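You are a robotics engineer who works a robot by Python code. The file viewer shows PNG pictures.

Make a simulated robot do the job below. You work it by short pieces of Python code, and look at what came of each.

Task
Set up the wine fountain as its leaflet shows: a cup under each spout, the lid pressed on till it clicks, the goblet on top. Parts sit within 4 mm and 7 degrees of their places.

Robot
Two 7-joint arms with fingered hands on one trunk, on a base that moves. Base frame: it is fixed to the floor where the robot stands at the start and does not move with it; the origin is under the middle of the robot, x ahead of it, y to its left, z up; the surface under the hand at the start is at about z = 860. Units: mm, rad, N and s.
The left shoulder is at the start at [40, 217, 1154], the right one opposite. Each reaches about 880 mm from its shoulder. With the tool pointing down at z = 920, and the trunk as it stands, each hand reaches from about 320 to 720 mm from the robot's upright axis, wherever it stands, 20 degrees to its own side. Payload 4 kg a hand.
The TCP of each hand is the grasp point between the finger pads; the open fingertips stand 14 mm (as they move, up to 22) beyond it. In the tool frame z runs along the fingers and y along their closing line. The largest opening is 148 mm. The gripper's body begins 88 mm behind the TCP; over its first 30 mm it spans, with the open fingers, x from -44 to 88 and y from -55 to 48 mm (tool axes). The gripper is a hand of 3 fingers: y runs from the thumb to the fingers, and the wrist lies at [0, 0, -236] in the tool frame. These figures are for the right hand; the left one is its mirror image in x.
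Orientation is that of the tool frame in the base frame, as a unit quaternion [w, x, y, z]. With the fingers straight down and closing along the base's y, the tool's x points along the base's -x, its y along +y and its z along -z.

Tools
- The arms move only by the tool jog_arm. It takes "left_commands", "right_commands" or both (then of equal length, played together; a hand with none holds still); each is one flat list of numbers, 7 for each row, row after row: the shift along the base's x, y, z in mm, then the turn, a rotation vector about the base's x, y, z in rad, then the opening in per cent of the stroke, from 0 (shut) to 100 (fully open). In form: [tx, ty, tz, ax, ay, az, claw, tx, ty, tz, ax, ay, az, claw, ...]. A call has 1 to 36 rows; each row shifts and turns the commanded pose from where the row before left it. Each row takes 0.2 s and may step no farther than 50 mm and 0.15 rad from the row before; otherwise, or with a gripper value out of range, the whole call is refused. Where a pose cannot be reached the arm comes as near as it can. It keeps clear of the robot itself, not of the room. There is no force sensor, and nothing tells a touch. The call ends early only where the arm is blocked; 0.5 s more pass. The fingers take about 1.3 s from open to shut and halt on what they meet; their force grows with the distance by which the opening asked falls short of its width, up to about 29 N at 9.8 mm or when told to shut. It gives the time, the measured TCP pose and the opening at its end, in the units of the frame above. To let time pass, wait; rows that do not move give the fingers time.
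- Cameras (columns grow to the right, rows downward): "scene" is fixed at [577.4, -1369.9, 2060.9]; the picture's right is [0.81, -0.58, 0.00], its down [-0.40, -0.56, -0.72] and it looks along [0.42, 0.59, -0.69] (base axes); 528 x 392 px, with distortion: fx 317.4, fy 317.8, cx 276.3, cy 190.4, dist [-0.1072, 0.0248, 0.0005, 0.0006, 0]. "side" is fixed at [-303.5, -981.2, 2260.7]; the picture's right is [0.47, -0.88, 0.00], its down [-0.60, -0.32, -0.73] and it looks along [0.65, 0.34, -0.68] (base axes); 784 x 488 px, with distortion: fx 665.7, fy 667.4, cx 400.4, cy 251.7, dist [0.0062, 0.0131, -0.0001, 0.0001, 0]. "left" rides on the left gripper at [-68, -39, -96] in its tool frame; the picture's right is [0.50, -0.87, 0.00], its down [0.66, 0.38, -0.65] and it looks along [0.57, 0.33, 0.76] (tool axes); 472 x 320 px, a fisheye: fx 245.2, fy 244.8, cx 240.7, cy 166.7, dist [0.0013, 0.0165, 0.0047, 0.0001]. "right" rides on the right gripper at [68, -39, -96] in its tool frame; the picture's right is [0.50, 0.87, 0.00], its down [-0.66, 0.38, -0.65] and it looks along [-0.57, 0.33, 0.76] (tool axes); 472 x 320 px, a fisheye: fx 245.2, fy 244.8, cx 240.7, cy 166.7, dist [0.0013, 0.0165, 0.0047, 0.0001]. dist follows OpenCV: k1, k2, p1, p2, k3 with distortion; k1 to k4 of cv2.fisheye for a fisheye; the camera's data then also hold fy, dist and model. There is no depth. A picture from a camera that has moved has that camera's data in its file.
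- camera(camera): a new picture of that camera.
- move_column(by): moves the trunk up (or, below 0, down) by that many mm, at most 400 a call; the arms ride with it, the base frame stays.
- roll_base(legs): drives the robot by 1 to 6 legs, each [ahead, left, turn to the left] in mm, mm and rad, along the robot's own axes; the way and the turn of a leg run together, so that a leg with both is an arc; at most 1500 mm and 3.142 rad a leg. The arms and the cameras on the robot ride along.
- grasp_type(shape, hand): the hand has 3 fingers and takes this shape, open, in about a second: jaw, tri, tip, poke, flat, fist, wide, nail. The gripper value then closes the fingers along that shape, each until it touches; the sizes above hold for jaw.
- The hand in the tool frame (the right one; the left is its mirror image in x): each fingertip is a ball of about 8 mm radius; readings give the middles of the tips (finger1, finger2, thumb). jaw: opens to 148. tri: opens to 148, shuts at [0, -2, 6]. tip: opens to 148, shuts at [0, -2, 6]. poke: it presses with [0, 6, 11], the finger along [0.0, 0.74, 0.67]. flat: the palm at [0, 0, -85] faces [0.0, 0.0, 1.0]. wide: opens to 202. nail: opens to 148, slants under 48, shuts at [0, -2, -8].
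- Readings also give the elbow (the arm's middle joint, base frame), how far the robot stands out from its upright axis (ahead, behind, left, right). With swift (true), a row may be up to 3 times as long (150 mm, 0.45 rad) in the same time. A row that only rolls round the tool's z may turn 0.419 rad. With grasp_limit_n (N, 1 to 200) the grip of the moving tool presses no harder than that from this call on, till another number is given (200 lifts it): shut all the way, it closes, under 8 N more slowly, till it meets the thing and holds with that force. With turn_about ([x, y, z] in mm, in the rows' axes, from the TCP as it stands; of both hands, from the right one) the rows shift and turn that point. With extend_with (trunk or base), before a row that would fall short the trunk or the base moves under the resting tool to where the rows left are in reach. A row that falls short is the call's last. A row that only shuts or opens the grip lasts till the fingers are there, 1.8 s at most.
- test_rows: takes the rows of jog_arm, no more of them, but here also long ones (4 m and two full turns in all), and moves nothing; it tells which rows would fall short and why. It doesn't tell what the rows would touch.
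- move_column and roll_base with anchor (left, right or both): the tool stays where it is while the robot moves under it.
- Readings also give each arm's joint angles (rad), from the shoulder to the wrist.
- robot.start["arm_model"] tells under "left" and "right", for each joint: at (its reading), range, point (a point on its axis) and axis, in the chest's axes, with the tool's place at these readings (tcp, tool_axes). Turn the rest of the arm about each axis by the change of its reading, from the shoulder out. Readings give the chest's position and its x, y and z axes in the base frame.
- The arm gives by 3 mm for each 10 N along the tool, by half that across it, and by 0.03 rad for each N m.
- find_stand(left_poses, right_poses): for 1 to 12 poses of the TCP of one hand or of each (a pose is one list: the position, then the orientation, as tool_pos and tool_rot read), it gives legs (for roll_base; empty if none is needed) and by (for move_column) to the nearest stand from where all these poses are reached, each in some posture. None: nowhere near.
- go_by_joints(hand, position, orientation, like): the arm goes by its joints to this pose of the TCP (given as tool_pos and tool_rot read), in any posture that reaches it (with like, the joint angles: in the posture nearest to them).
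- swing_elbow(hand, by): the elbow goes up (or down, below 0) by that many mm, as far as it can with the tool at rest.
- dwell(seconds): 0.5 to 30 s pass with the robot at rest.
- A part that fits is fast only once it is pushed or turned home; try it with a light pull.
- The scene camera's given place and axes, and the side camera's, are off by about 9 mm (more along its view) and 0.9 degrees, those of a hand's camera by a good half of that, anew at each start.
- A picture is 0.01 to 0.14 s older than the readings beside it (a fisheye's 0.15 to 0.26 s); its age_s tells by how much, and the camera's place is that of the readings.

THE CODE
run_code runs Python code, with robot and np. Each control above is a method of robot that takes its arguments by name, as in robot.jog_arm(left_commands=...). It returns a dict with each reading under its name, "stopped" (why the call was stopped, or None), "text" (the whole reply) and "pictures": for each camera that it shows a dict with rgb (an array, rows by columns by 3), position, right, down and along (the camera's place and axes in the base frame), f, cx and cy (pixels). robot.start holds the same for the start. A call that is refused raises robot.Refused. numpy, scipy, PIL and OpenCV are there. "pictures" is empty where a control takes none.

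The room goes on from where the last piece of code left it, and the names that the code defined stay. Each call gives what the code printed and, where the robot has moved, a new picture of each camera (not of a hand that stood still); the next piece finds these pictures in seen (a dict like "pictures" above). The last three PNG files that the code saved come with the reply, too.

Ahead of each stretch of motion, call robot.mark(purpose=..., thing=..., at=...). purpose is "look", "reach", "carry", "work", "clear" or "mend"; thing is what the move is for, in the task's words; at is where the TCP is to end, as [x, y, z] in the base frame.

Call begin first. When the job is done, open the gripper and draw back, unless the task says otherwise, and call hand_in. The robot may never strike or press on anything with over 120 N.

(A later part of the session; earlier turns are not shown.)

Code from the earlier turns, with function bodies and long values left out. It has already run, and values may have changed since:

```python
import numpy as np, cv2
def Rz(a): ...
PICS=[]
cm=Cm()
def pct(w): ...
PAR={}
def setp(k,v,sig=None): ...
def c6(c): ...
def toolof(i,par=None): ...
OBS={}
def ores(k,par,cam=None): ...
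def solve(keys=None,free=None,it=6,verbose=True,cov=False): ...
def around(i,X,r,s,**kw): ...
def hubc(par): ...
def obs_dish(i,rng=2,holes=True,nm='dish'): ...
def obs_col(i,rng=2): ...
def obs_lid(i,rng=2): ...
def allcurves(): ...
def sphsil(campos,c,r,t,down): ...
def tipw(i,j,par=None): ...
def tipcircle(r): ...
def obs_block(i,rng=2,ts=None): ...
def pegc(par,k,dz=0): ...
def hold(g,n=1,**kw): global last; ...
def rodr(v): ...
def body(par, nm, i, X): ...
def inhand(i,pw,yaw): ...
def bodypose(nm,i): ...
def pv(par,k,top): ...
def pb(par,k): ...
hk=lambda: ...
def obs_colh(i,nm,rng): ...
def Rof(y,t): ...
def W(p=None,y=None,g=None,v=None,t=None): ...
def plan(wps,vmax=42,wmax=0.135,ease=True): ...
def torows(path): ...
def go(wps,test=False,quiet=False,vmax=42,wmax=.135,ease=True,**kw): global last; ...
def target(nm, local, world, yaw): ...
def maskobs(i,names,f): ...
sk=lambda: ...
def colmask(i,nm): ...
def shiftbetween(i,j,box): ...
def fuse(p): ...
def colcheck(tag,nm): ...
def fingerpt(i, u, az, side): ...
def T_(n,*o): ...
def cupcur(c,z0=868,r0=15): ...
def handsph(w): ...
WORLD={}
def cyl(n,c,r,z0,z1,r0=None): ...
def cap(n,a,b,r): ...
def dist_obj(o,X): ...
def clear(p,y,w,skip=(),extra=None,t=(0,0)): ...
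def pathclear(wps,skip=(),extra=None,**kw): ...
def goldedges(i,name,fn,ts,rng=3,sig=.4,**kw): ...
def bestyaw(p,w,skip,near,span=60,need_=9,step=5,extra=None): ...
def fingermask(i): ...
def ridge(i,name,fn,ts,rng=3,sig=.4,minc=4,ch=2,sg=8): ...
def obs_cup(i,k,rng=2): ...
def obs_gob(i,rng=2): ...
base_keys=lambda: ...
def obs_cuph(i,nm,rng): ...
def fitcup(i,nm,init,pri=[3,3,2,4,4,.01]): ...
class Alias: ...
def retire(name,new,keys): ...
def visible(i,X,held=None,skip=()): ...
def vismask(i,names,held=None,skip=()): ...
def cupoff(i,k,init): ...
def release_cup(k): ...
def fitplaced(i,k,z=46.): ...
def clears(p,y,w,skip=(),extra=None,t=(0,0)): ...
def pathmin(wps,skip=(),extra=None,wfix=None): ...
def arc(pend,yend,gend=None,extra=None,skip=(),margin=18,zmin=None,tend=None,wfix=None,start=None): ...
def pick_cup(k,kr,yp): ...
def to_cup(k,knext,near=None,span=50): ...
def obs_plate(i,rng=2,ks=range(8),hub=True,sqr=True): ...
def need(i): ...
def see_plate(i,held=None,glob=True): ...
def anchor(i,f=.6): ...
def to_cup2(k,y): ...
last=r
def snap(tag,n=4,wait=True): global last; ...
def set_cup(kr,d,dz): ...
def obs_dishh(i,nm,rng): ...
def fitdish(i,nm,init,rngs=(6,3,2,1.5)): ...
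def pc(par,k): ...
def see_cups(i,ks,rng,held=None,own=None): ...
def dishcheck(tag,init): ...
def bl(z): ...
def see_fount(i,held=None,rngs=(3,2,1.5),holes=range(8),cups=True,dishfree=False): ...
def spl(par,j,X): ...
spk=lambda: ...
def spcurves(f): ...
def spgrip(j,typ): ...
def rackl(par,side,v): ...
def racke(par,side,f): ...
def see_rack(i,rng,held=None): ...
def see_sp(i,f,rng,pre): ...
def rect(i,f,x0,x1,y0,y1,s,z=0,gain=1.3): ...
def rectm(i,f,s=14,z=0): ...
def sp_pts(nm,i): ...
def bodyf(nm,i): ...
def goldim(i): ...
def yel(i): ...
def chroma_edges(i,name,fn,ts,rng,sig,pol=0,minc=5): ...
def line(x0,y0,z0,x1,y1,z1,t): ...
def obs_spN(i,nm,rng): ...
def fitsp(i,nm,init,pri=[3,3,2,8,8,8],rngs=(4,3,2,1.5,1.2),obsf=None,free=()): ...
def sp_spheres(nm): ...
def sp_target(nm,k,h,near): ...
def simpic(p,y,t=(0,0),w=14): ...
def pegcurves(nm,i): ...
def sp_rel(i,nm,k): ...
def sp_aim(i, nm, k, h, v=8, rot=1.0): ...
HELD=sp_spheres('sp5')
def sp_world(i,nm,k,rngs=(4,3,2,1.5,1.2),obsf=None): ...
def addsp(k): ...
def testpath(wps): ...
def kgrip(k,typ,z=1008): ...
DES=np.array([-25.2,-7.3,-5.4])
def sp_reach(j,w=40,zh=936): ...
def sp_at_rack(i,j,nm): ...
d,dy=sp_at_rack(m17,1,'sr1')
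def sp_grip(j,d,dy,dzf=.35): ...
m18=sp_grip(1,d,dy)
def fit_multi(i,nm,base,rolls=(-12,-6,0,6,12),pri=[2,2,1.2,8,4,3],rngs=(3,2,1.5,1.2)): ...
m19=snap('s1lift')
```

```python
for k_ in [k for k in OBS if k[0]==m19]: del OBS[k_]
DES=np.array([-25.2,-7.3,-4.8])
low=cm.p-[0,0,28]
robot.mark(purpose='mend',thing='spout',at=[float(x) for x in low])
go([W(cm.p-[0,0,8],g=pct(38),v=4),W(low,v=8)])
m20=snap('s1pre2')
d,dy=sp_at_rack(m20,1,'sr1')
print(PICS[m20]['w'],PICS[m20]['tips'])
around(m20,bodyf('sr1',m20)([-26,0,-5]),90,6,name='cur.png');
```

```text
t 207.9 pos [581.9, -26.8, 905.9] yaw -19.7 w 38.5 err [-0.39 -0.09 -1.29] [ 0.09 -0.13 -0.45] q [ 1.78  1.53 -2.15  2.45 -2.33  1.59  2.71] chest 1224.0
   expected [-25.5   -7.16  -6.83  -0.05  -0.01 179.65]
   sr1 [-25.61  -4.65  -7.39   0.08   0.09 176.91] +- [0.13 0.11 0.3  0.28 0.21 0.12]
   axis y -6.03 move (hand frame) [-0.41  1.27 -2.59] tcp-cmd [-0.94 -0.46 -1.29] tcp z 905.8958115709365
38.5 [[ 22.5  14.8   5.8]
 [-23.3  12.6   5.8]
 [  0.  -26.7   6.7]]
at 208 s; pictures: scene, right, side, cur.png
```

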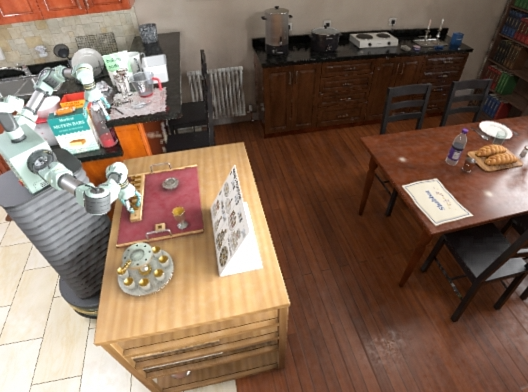

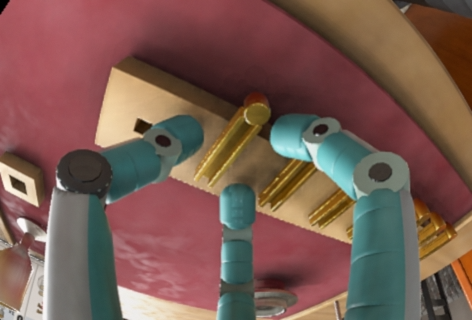

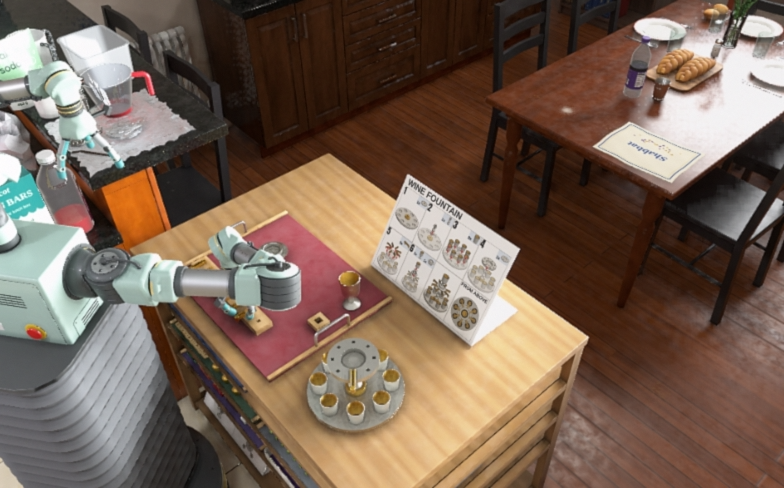

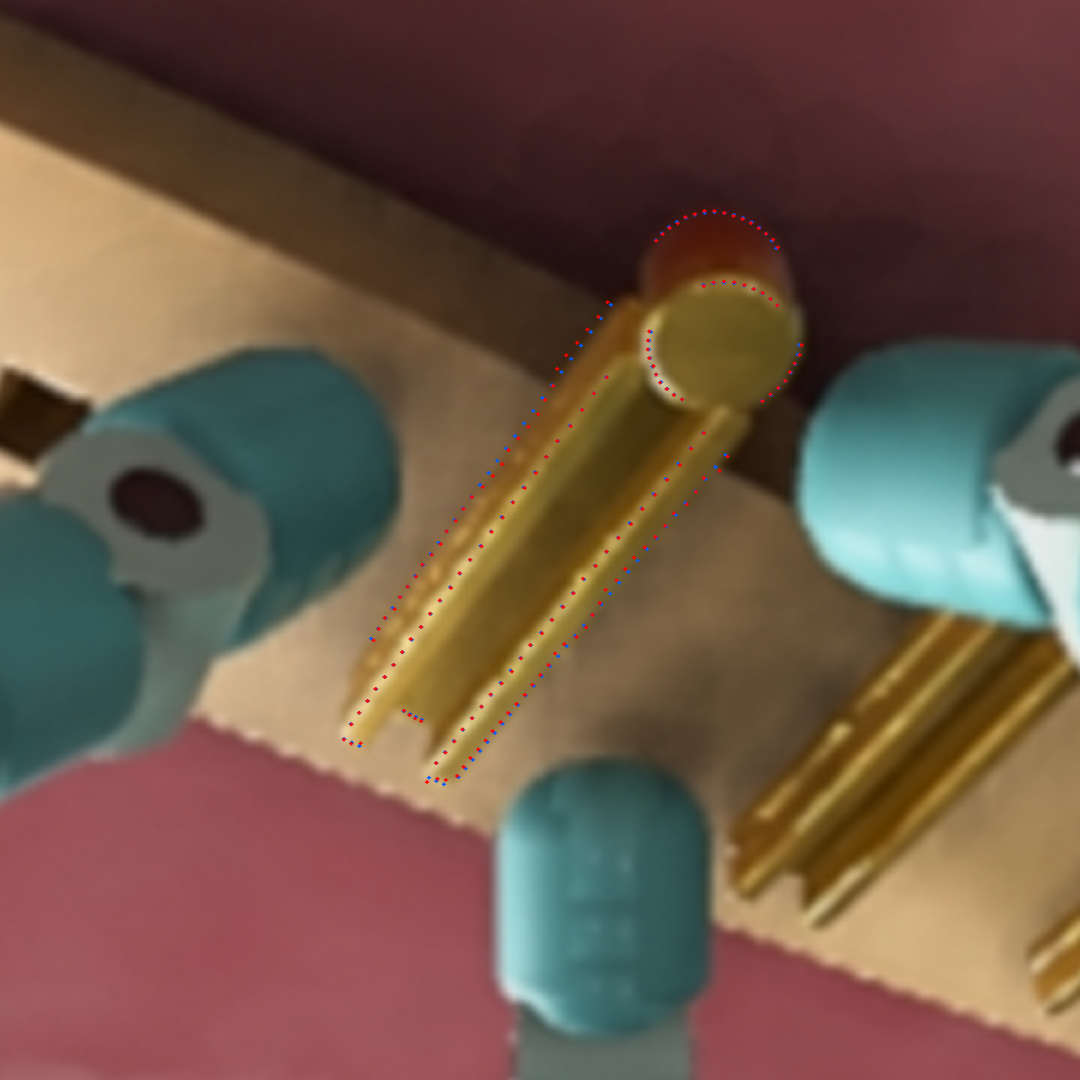

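```python
def sp_grip(j,d,dy,purpose='reach'):
    robot.mark(purpose=purpose,thing='spout',at=[float(x) for x in cm.p+Rz(cm.yaw)@d])
    go([W(cm.p+Rz(cm.yaw)@d,cm.yaw+dy,v=1.5)],grasp_limit_n=6)
    r=hold(0,n=2,grasp_limit_n=6)
    i=snap('s%dgrip'%j);print('   w',PICS[i]['w'],PICS[i]['tips'].tolist(),'tcp z',toolof(i)[0][2],'tcp-cmd',toolof(i)[0]-cm.p)
    fit_multi(i,'sg%d'%j,[DES[0],DES[1],DES[2],0,0,179.5],rolls=(-6,0,6))
    return i
m21=sp_grip(1,np.array([-.2,.8,-2.4]),0,'mend')
around(m21,bodyf('sg1',m21)([-26,0,-5]),90,6,name='cur.png');
```

```text
t 209.2 pos [581.5, -25.2, 904.7] yaw -19.7 w 38.5 err [-0.87  0.69 -0.09] [ 0.09 -0.13 -0.45] q [ 1.77  1.52 -2.15  2.45 -2.33  1.58  2.71] chest 1224.0
t 211.0 stop None pos [581.9, -25.0, 904.8] yaw,ty,tx [-20.28  -0.13   0.09] w 10.1 q [1.773, 1.524, -2.147, 2.447, -2.328, 1.578, 2.714] chest [220.0, 257.0, 1224.1]
   tips [[6.6, 3.9, 6.7], [-7.5, 3.8, 7.9], [-0.3, -21.3, 6.6]] (array([-0.37, -7.74]), np.float64(13.563383351926417), np.float64(7.066666666666667))
   w 10.7 [[5.1, 3.8, 6.5], [-6.5, 3.8, 6.5], [-0.2, -19.9, 6.4]] tcp z 903.5015102427602 tcp-cmd [-0.61 -0.06 -1.29]
     roll0 -6 score 83/98 [-24.99  -7.47  -5.45   1.29  -0.17 178.69]
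     roll0 0 score 83/98 [-24.99  -7.47  -5.46   1.38  -0.19 178.68]
     roll0 6 score 83/98 [-25.01  -7.49  -5.41   1.39  -0.17 178.7 ]
   sg1 [-24.94  -7.44  -5.57   1.3   -0.26 178.66] +- [0.17 0.13 0.4  0.61 0.29 0.15]
at 212 s; pictures: scene, right, side, cur.png
```

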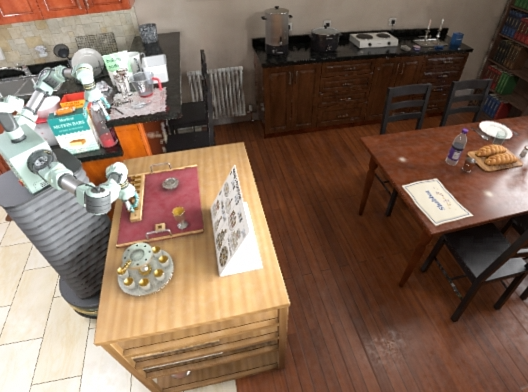

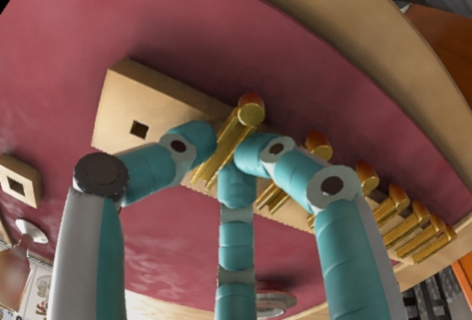

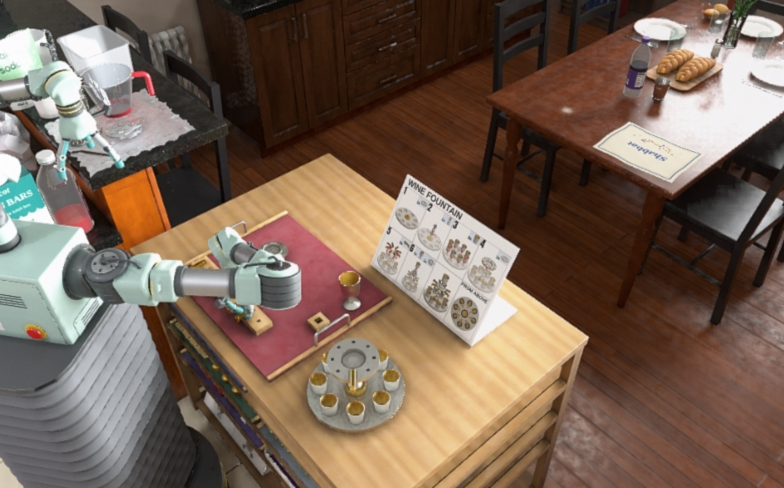

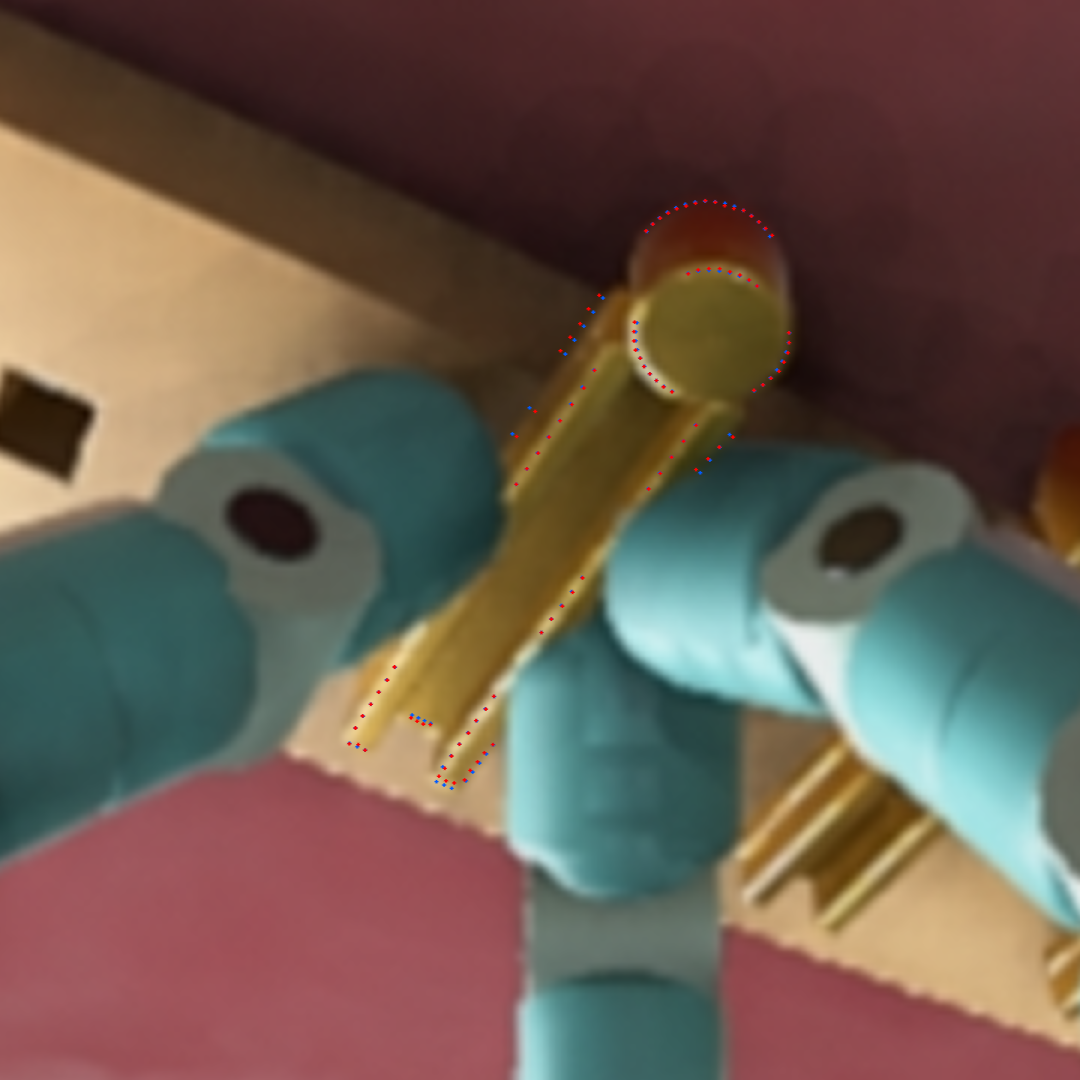

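```python
def sp_carry(j,k,yawnear,h=15):
    global HELD
    nm='sg%d'%j
    HELD=sp_spheres(nm);sv=WORLD.pop('s%d'%j,None)
    p,y,t=sp_target(nm,k,h,yawnear);up=cm.p+[0,0,26];hov=p+[0,0,12]
    wp,cl=arc(hov,y,0,extra=HELD,tend=t,wfix=14,start=up,margin=16)
    print('clear',cl,[np.round(x['p']) for x in wp],'yaw',y,'tilt',t)
    robot.mark(purpose='carry',thing='spout',at=[float(x) for x in p-[0,0,h]])
    r=go([W(cm.p+[0,0,10],v=4),W(up,v=12)],ease=False)
    if r['right_gripper_width']<6:
        WORLD['s%d'%j]=sv;raise RuntimeError('slipped')
    go(wp+[W(p,v=7)])
    return sp_look(j,k,'over')
def sp_look(j,k,tag,multi=True):
    global HELD
    nm='sg%d'%j
    i=snap('s%d%s'%(j,tag));print('   w',PICS[i]['w'],PICS[i]['tips'].tolist())
    b0=PAR[nm].copy()
    if multi: fit_multi(i,nm,b0,rolls=(-5,0,5),pri=[2,2,1.5,6,4,3])
    else: fitsp(i,nm,b0,pri=[1.5,1.5,.7,4,3,3],rngs=(3,2,1.5,1.2))
    HELD=sp_spheres(nm)
    see_fount(i,HELD,holes=[q for q in range(8) if 'k%d'%q not in WORLD])
    REL[i]=sp_rel(i,nm,k)
    around(i,bodyf(nm,i)([-26,0,-5]),100,5,name='cur.png');return i
REL={}
m22=sp_carry(1,3,-14)
```

```text
clear (np.float64(17.0), 'dish') [array([ 532., -174., 1036.]), array([ 457., -396., 1036.])] yaw -12.85012754701873 tilt [-1.3   0.26]
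t 213.2 pos [581.3, -23.6, 929.6] yaw -19.7 w 10.7 err [-1.07  2.29 -1.19] [ 0.09 -0.13 -0.45] q [ 1.82  1.55 -2.08  2.47 -2.29  1.68  2.66] chest 1224.0
t 216.6 pos [455.5, -393.8, 1022.1] yaw -12.9 w 10.3 err [-1.59  2.16 -1.67] [-0.13 -0.16 -0.12] q [ 1.56  2.29 -1.46  1.71 -2.27  2.06  0.83] chest 1225.4
   w 10.3 [[4.7, 4.4, 5.2], [-6.5, 3.8, 6.5], [-0.2, -19.9, 6.4]]
     roll0 -5 score 81/91 [-24.59  -7.68  -6.54   1.04  -1.68 179.12]
     roll0 0 score 81/91 [-24.6   -7.69  -6.53   1.09  -1.67 179.13]
     roll0 5 score 81/91 [-24.62  -7.71  -6.48   1.18  -1.63 179.15]
   sg1 [-24.55  -7.66  -6.66   1.03  -1.76 179.11] +- [0.17 0.14 0.42 0.63 0.3  0.16]
  tip(out,side,up) [ 0.39 -0.75  5.36] root [ 0.62 -0.81 13.35] roll,pitch,yaw [0.46 1.65 0.36] tcp-cmd [-1.03  1.13 -1.68] n [ 0.51 -0.95 -0.39]
at 217 s; pictures: scene, right, side, cur.png
```

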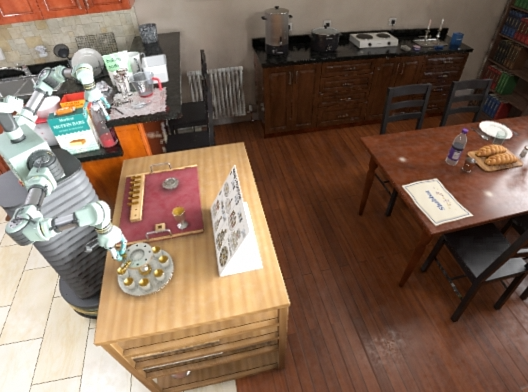

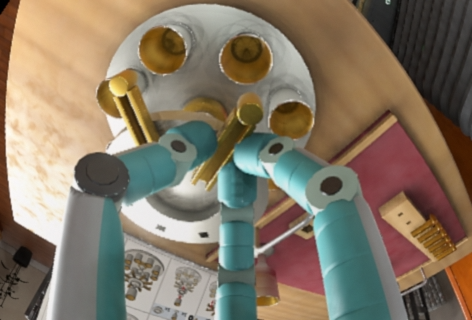

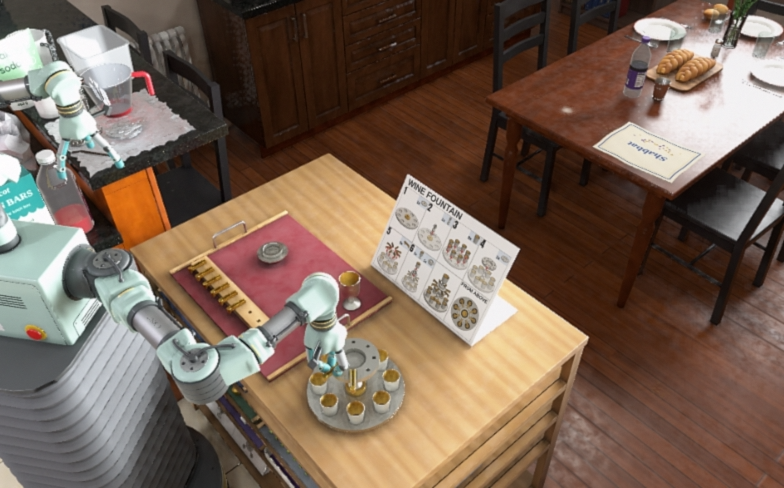

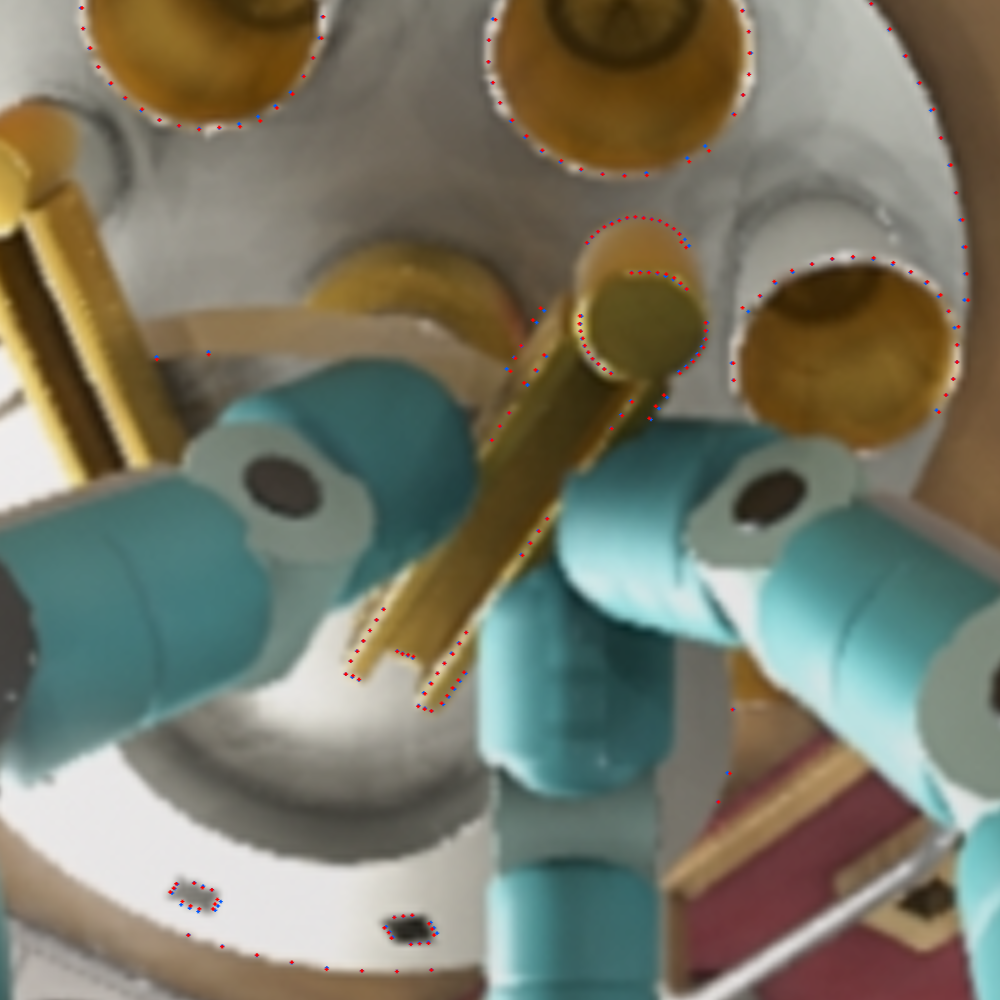

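```python
def sp_start(i,j,k,h=4.5):
    nm='sg%d'%j
    w1=sp_aim(i,nm,k,10.5,v=3);w2=dict(w1);w2['p']=w1['p']-[0,0,10.5-h];w2['v']=2.5
    robot.mark(purpose='carry',thing='spout',at=[float(x) for x in w2['p']-[0,0,h]])
    go([w1,w2],ease=False)
    return sp_look(j,k,'in',multi=False)
m23=sp_start(m22,1,3)
```

```text
t 218.1 pos [456.3, -397.4, 1015.0] yaw -13.2 w 10.3 err [-1.67 -0.36 -0.43] [-0.01 -0.15 -0.49] q [ 1.55  2.27 -1.48  1.68 -2.26  2.06  0.83] chest 1224.3
   w 10.4 [[4.7, 4.4, 5.2], [-5.8, 3.8, 6.0], [-0.2, -19.9, 6.4]]
   sg1 [-24.95  -7.71  -7.88   0.46  -5.82 179.37] +- [0.15 0.12 0.37 0.61 0.29 0.17]
  tip(out,side,up) [-1.05  0.62 -0.86] root [-0.48  0.57  7.12] roll,pitch,yaw [ 0.4   4.09 -0.04] tcp-cmd [-0.82  0.51 -0.71] n [ 0.85 -0.69 -0.2 ]
at 219 s; pictures: scene, right, side, cur.png
```

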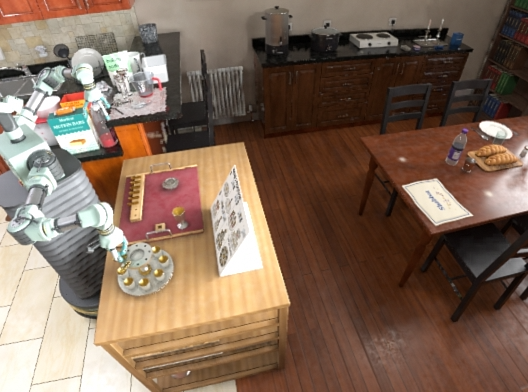

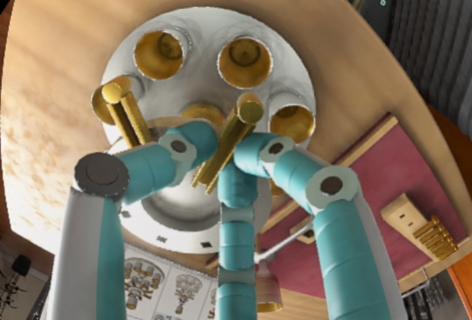

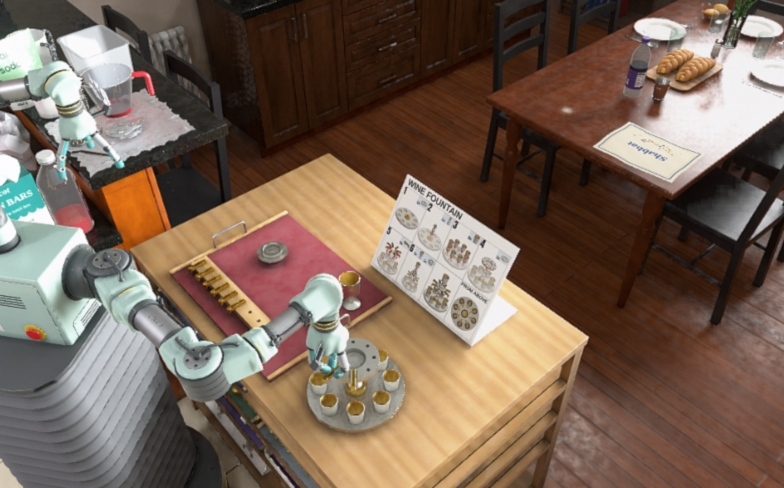

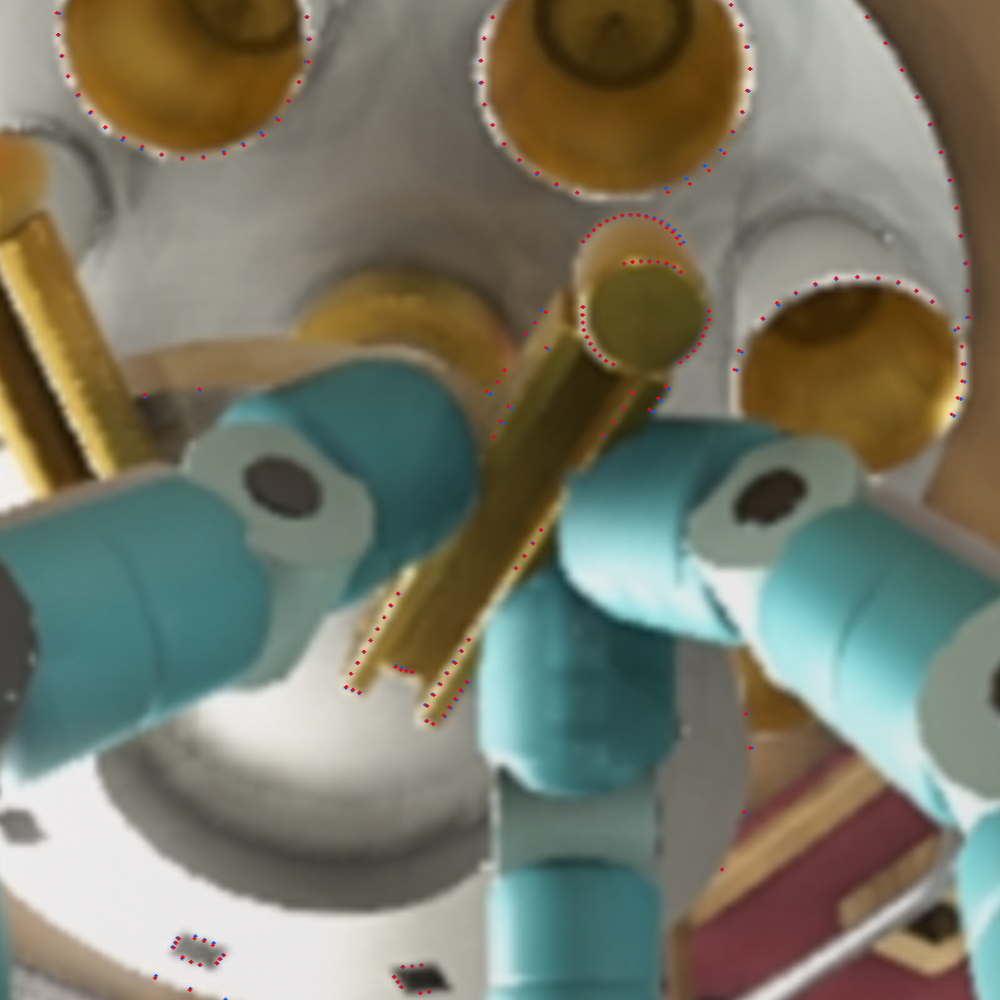

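```python
w1=sp_aim(m23,'sg1',3,9.0,v=2);print(w1['p']-cm.p,w1['y'],w1['t'])
robot.mark(purpose='mend',thing='spout',at=[float(x) for x in w1['p']])
go([w1],ease=False)
m24=sp_look(1,3,'near',multi=False)
```

```text
[0.65 0.3  3.01] -13.090157653514012 [-0.34  5.98]
t 219.6 pos [459.2, -395.7, 1016.2] yaw -13.1 w 10.3 err [ 0.58  1.04 -2.24] [-0.11  0.23 -0.36] q [ 1.49  2.22 -1.47  1.63 -2.25  2.1   0.8 ] chest 1224.0
   w 10.3 [[4.7, 4.4, 5.2], [-6.9, 3.7, 5.7], [-0.2, -19.9, 6.4]]
   sg1 [-24.44  -7.54  -7.74   0.96  -4.08 179.11] +- [0.16 0.13 0.39 0.63 0.29 0.16]
  tip(out,side,up) [-0.81 -0.47 -1.18] root [-1.09 -0.41  6.81] roll,pitch,yaw [-0.44 -2.   -0.14] tcp-cmd [ 0.17  0.58 -1.7 ] n [ 0.46  0.04 -0.28]
at 220 s; pictures: scene, right, side, cur.png
```

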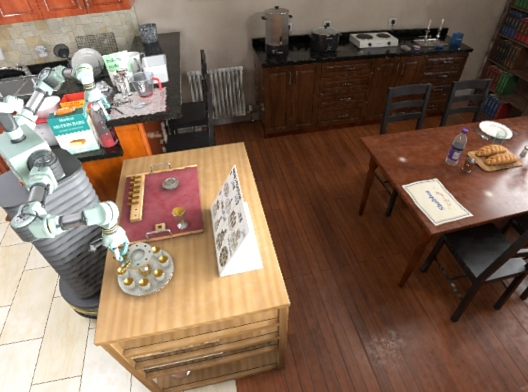

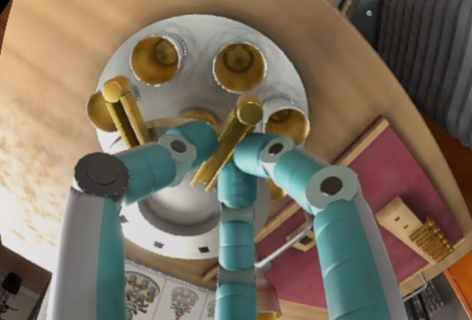

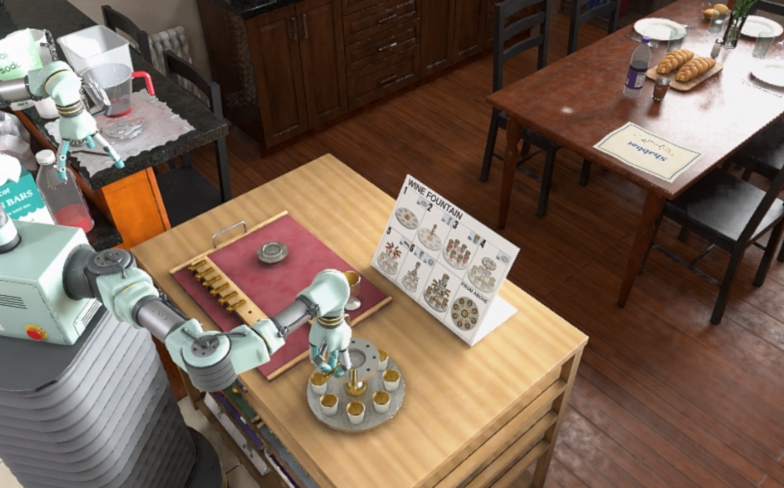

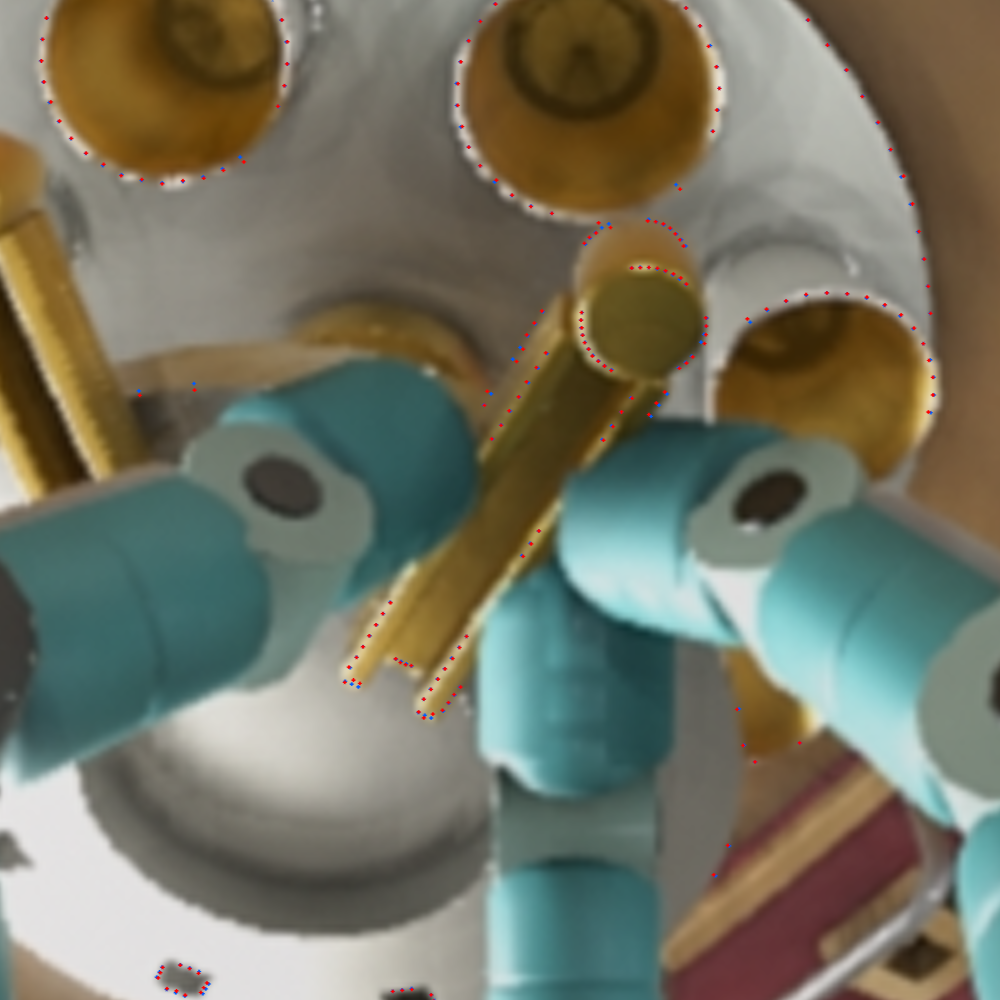

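```python
w1=sp_aim(m24,'sg1',3,7.2,v=1.5,rot=.7);print(w1['p']-cm.p,w1['y'],w1['t'])
w2=dict(w1);w2['p']=w1['p']-[0,0,3.5];w2['v']=1.5
robot.mark(purpose='carry',thing='spout',at=[float(x) for x in w2['p']-[0,0,4]])
go([w1,w2],ease=False)
m25=sp_look(1,3,'in',multi=False)
```

```text
[-1.47 -0.   -0.02] -13.008143770758778 [-0.67  4.59]
t 221.1 pos [455.9, -395.4, 1013.9] yaw -13.0 w 10.3 err [-1.25  1.35 -1.02] [ 0.11 -0.18 -0.45] q [ 1.51  2.24 -1.48  1.65 -2.25  2.08  0.81] chest 1224.1
   w 10.3 [[4.7, 4.4, 5.2], [-6.9, 3.7, 5.7], [-0.2, -19.9, 6.4]]
   sg1 [-24.56  -7.72  -7.85   0.34  -4.94 179.23] +- [0.16 0.13 0.39 0.61 0.3  0.16]
  tip(out,side,up) [ 0.62  0.18 -2.97] root [0.67 0.14 5.03] roll,pitch,yaw [ 0.24  0.35 -0.01] tcp-cmd [-0.58  0.79 -0.87] n [ 0.44 -0.63 -0.31]
at 222 s; pictures: scene, right, side, cur.png
```

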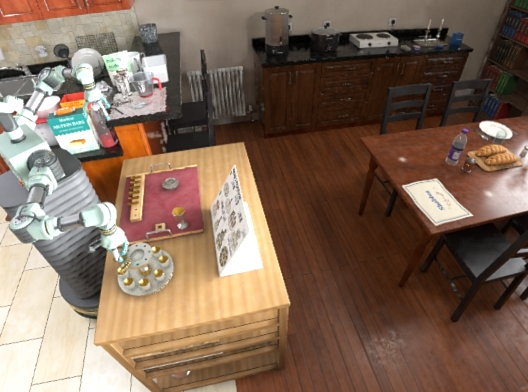

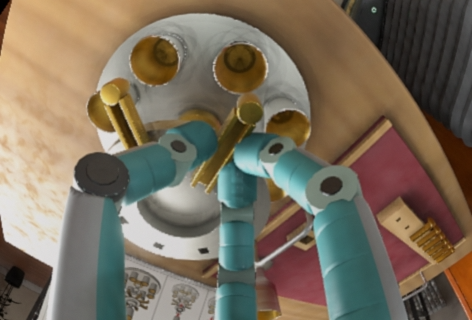

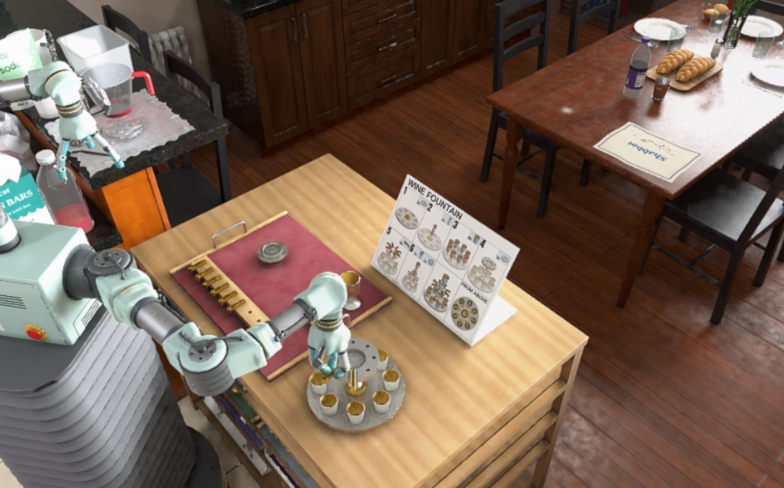

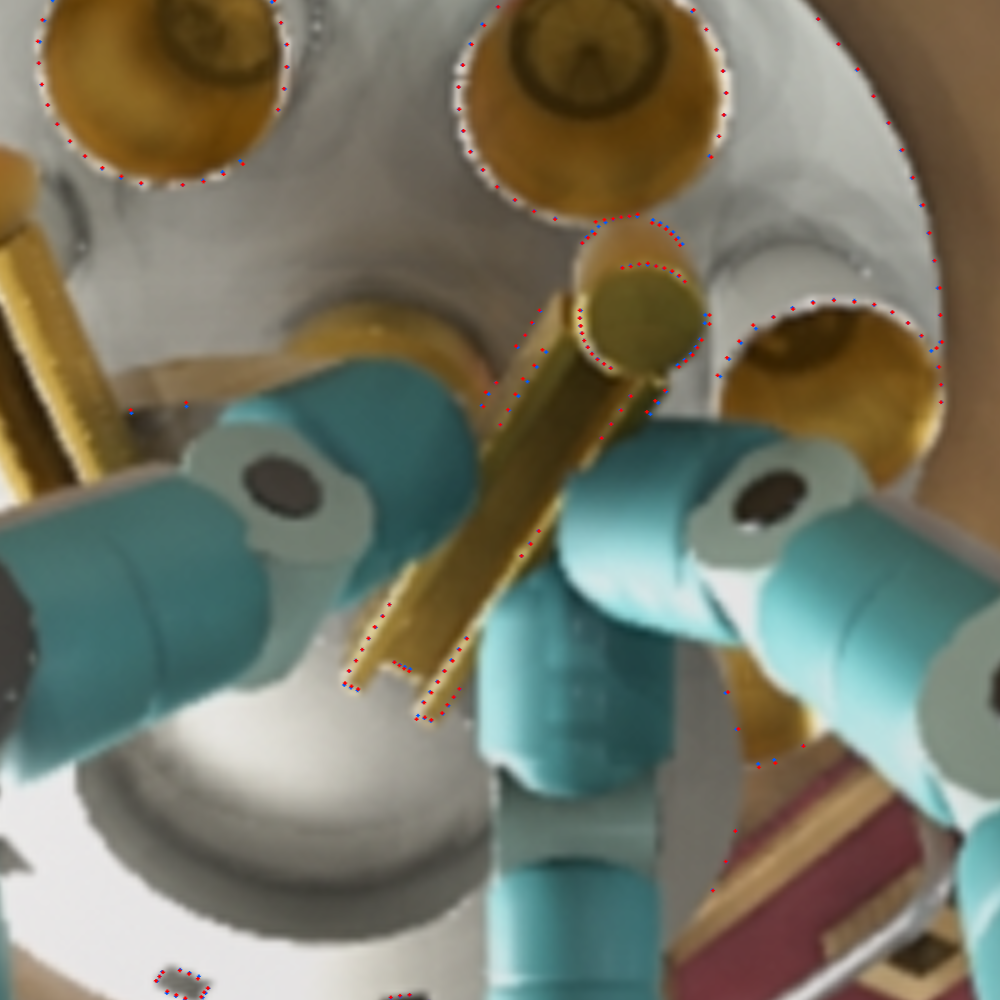

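```python
def sp_seat(i,j,k,over=.6):
    tip,root,e=REL[i];Rk=Rz(PAR['dish'][3]+45*k)
    p=cm.p-Rk@np.array([root[0]*.4,root[1]*.4,root[2]+over])
    robot.mark(purpose='carry',thing='spout',at=[float(x) for x in p])
    go([W(p,v=2)],ease=False)
    return sp_look(j,k,'seat',multi=False)
def sp_release(j,k,w=38,look=True):
    robot.mark(purpose='clear',thing='spout',at=[float(x) for x in cm.p+[0,0,32]])
    go([W(cm.p+[0,0,.6],g=pct(14),v=2),W(cm.p+[0,0,1],g=pct(min(w,26)),v=2),W(cm.p+[0,0,1.5],g=pct(w),v=.3),W(cm.p+[0,0,12],g=pct(w),v=11),W(cm.p+[0,0,32],g=pct(40),v=14)])
    addsp(k)
    i=snap('s%drel'%j);see_fount(i,None,holes=[q for q in range(8) if 'k%d'%q not in WORLD]);sp_world(i,'sq%d'%k,k)
    around(i,bodyf('sq%d'%k,i)([-26,0,-5]),100,5,name='rel.png');return i
m26=sp_seat(m25,1,3)
tip,root,e=REL[m26]
if root[2]<1.2 and abs(e[1])<4: m27=sp_release(1,3)
```

```text
t 222.5 pos [457.9, -396.3, 1008.7] yaw -13.0 w 10.3 err [ 0.48  0.46 -0.59] [ 0.12 -0.06 -0.56] q [ 1.52  2.24 -1.5   1.65 -2.25  2.06  0.82] chest 1224.1
   w 10.3 [[4.7, 4.4, 5.2], [-6.9, 3.7, 5.7], [-0.2, -19.9, 6.4]]
   sg1 [-24.52  -7.68  -7.72   0.46  -4.49 179.26] +- [0.16 0.13 0.38 0.62 0.29 0.16]
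  tip(out,side,up) [-0.13  0.08 -9.07] root [-0.14  0.05 -1.07] roll,pitch,yaw [ 0.16 -0.08 -0.03] tcp-cmd [-0.04  0.63 -1.16] n [-0.21  0.02 -0.77]
t 225.9 pos [456.0, -396.7, 1039.2] yaw -13.0 w 38.5 err [-1.42  0.06 -2.09] [ 0.11 -0.18 -0.56] q [ 1.46  2.24 -1.4   1.63 -2.25  2.14  0.77] chest 1224.0
   sq3 [-22.28  -5.86 -39.46   4.67  -6.28 179.29] +- [0.21 0.16 0.62 0.67 0.48 0.17]
  tip(out,side,up) [ 0.16 -1.97 -8.34] root [ 0.4  -1.41 -0.37] roll,pitch,yaw [-4.06  1.77 -0.14] tcp-cmd [-0.79  0.18 -1.89] n [ 0.84 -0.03  0.45]
at 226 s; pictures: scene, right, side, cur.png, rel.png
```

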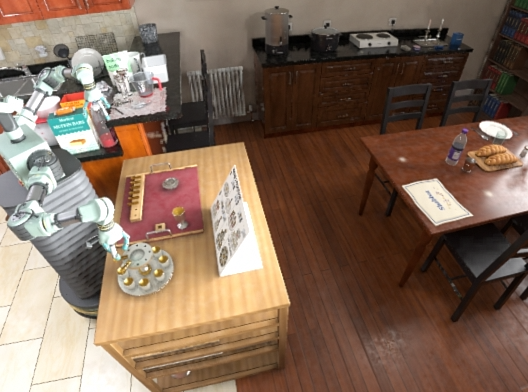

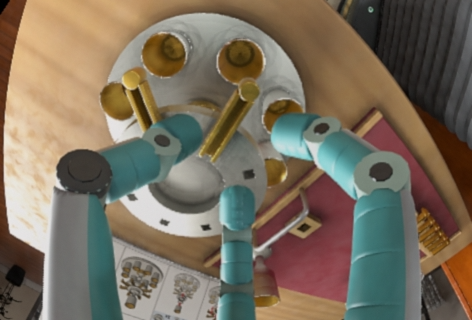

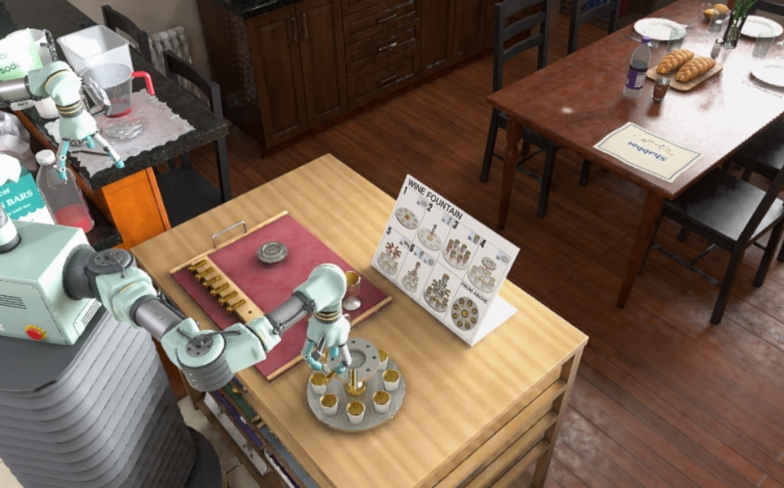

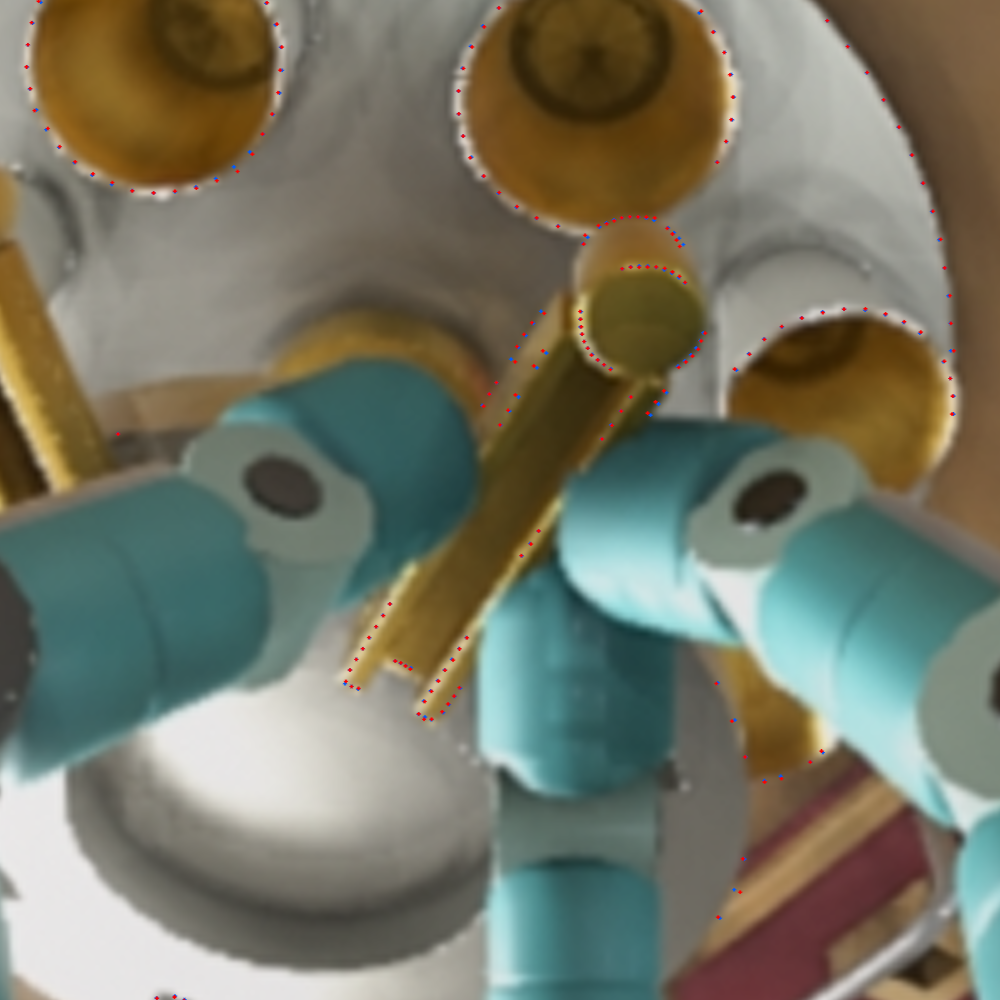

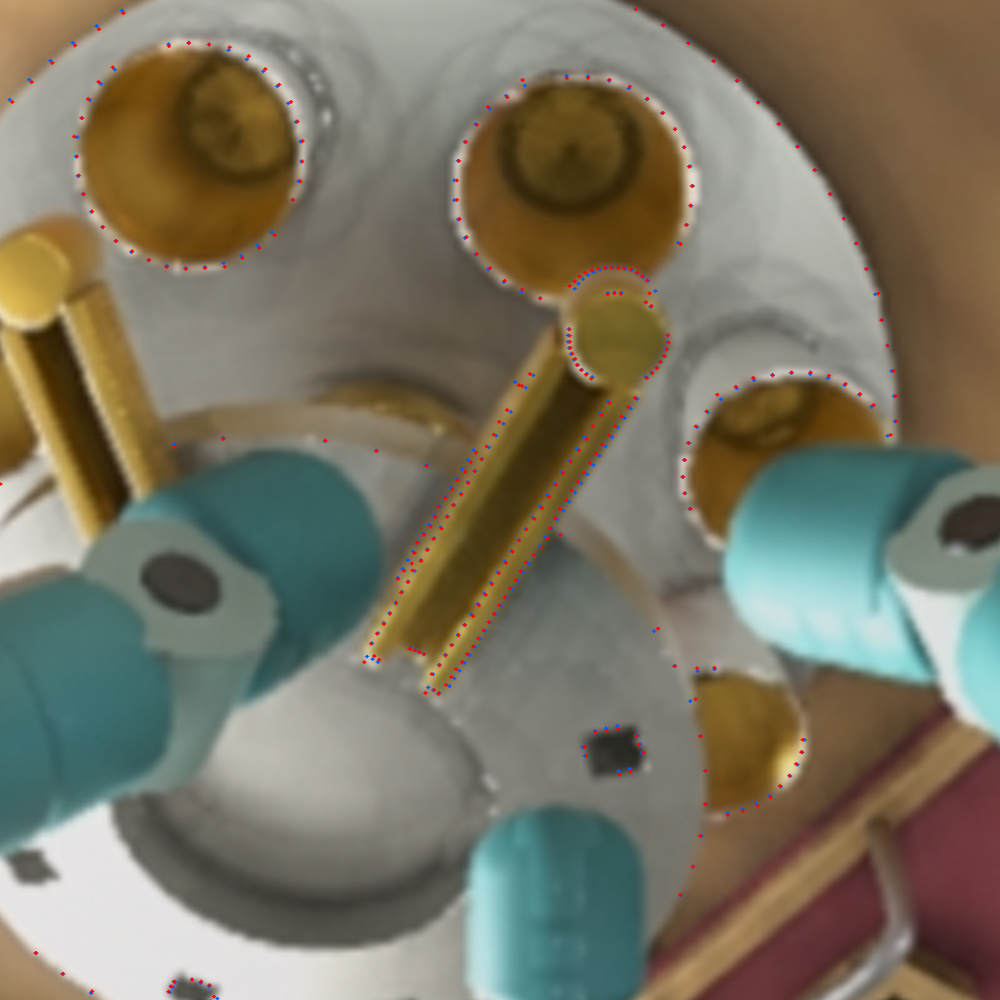

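```python
def sp_fetch(j):
    i=sp_reach(j,w=39)
    d,dy=sp_at_rack(i,j,'sr%d'%j)
    assert abs(d[0])<2.5 and abs(d[1])<2.5 and -5.5<d[2]<-2 and abs(dy)<3
    dz=np.clip(d[2]+.15,904.3-cm.p[2],905.3-cm.p[2])
    i=sp_grip(j,np.array([d[0]*.5,d[1]*.85,dz]),dy*.5 if abs(dy)>.8 else 0)
    around(i,bodyf('sg%d'%j,i)([-26,0,-5]),90,5,name='grip.png')
    return i
def grip_ok(i,j):
    b=PAR['sg%d'%j];return 7<PICS[i]['w']<18.5 and abs(b[3])<6 and min(t[2] for t in PICS[i]['tips'])>3.5
m28=sp_fetch(2);print(grip_ok(m28,2),cm.p)
```

```text
clear (np.float64(22.0), 'k3') [array([ 546., -137., 1041.]), array([597.,  13., 936.])] low (5.812840482129705, 's2')
t 230.1 pos [597.3, 14.6, 905.1] yaw -19.8 w 38.6 err [ 0.4   1.66 -3.4 ] [-0.21  0.15 -0.26] q [ 1.65  1.37 -2.01  2.43 -2.31  1.58  2.85] chest 1224.0
   expected [-25.12  -8.58  -7.29   0.14  -0.02 179.89]
   sr2 [-25.28  -7.06  -8.27   0.28   0.1  179.95] +- [0.13 0.1  0.31 0.28 0.21 0.12]
   axis y -7.08 move (hand frame) [-0.08  0.22 -3.47] tcp-cmd [-0.37  1.57 -2.17] tcp z 906.3274602063141
t 231.6 pos [596.5, 14.0, 903.5] yaw -19.8 w 38.6 err [-0.42  0.87 -1.68] [-0.11  0.02 -0.26] q [ 1.64  1.37 -2.01  2.43 -2.32  1.57  2.85] chest 1224.0
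t 233.2 stop None pos [596.4, 13.7, 903.2] yaw,ty,tx [-20.04   0.02  -0.11] w 13.9 q [1.641, 1.367, -2.014, 2.429, -2.318, 1.573, 2.854] chest [220.2, 257.5, 1224.6]
   tips [[6.6, 7.1, 3.4], [-7.4, 6.2, 3.4], [-0.1, -16.8, 6.0]] (array([ 0.29, -4.02]), np.float64(12.786772770267065), np.float64(4.266666666666667))
   w 12.5 [[7.7, 6.3, 5.1], [-8.2, 5.4, 4.7], [0.2, -18.0, 6.5]] tcp z 904.064288182409 tcp-cmd [-1.    0.83 -1.12]
     roll0 -6 score 92/101 [-25.47  -5.5   -5.65  -0.15  -1.39 178.67]
     roll0 0 score 92/101 [-25.48  -5.51  -5.63  -0.06  -1.39 178.68]
     roll0 6 score 48/55 [-25.83  -8.8   -4.    14.81  -0.1  179.68]
   sg2 [-25.44  -5.47  -5.74  -0.13  -1.45 178.65] +- [0.16 0.14 0.4  0.57 0.28 0.16]
True [596.92  13.13 905.18]
at 234 s; pictures: scene, right, side, grip.png
```

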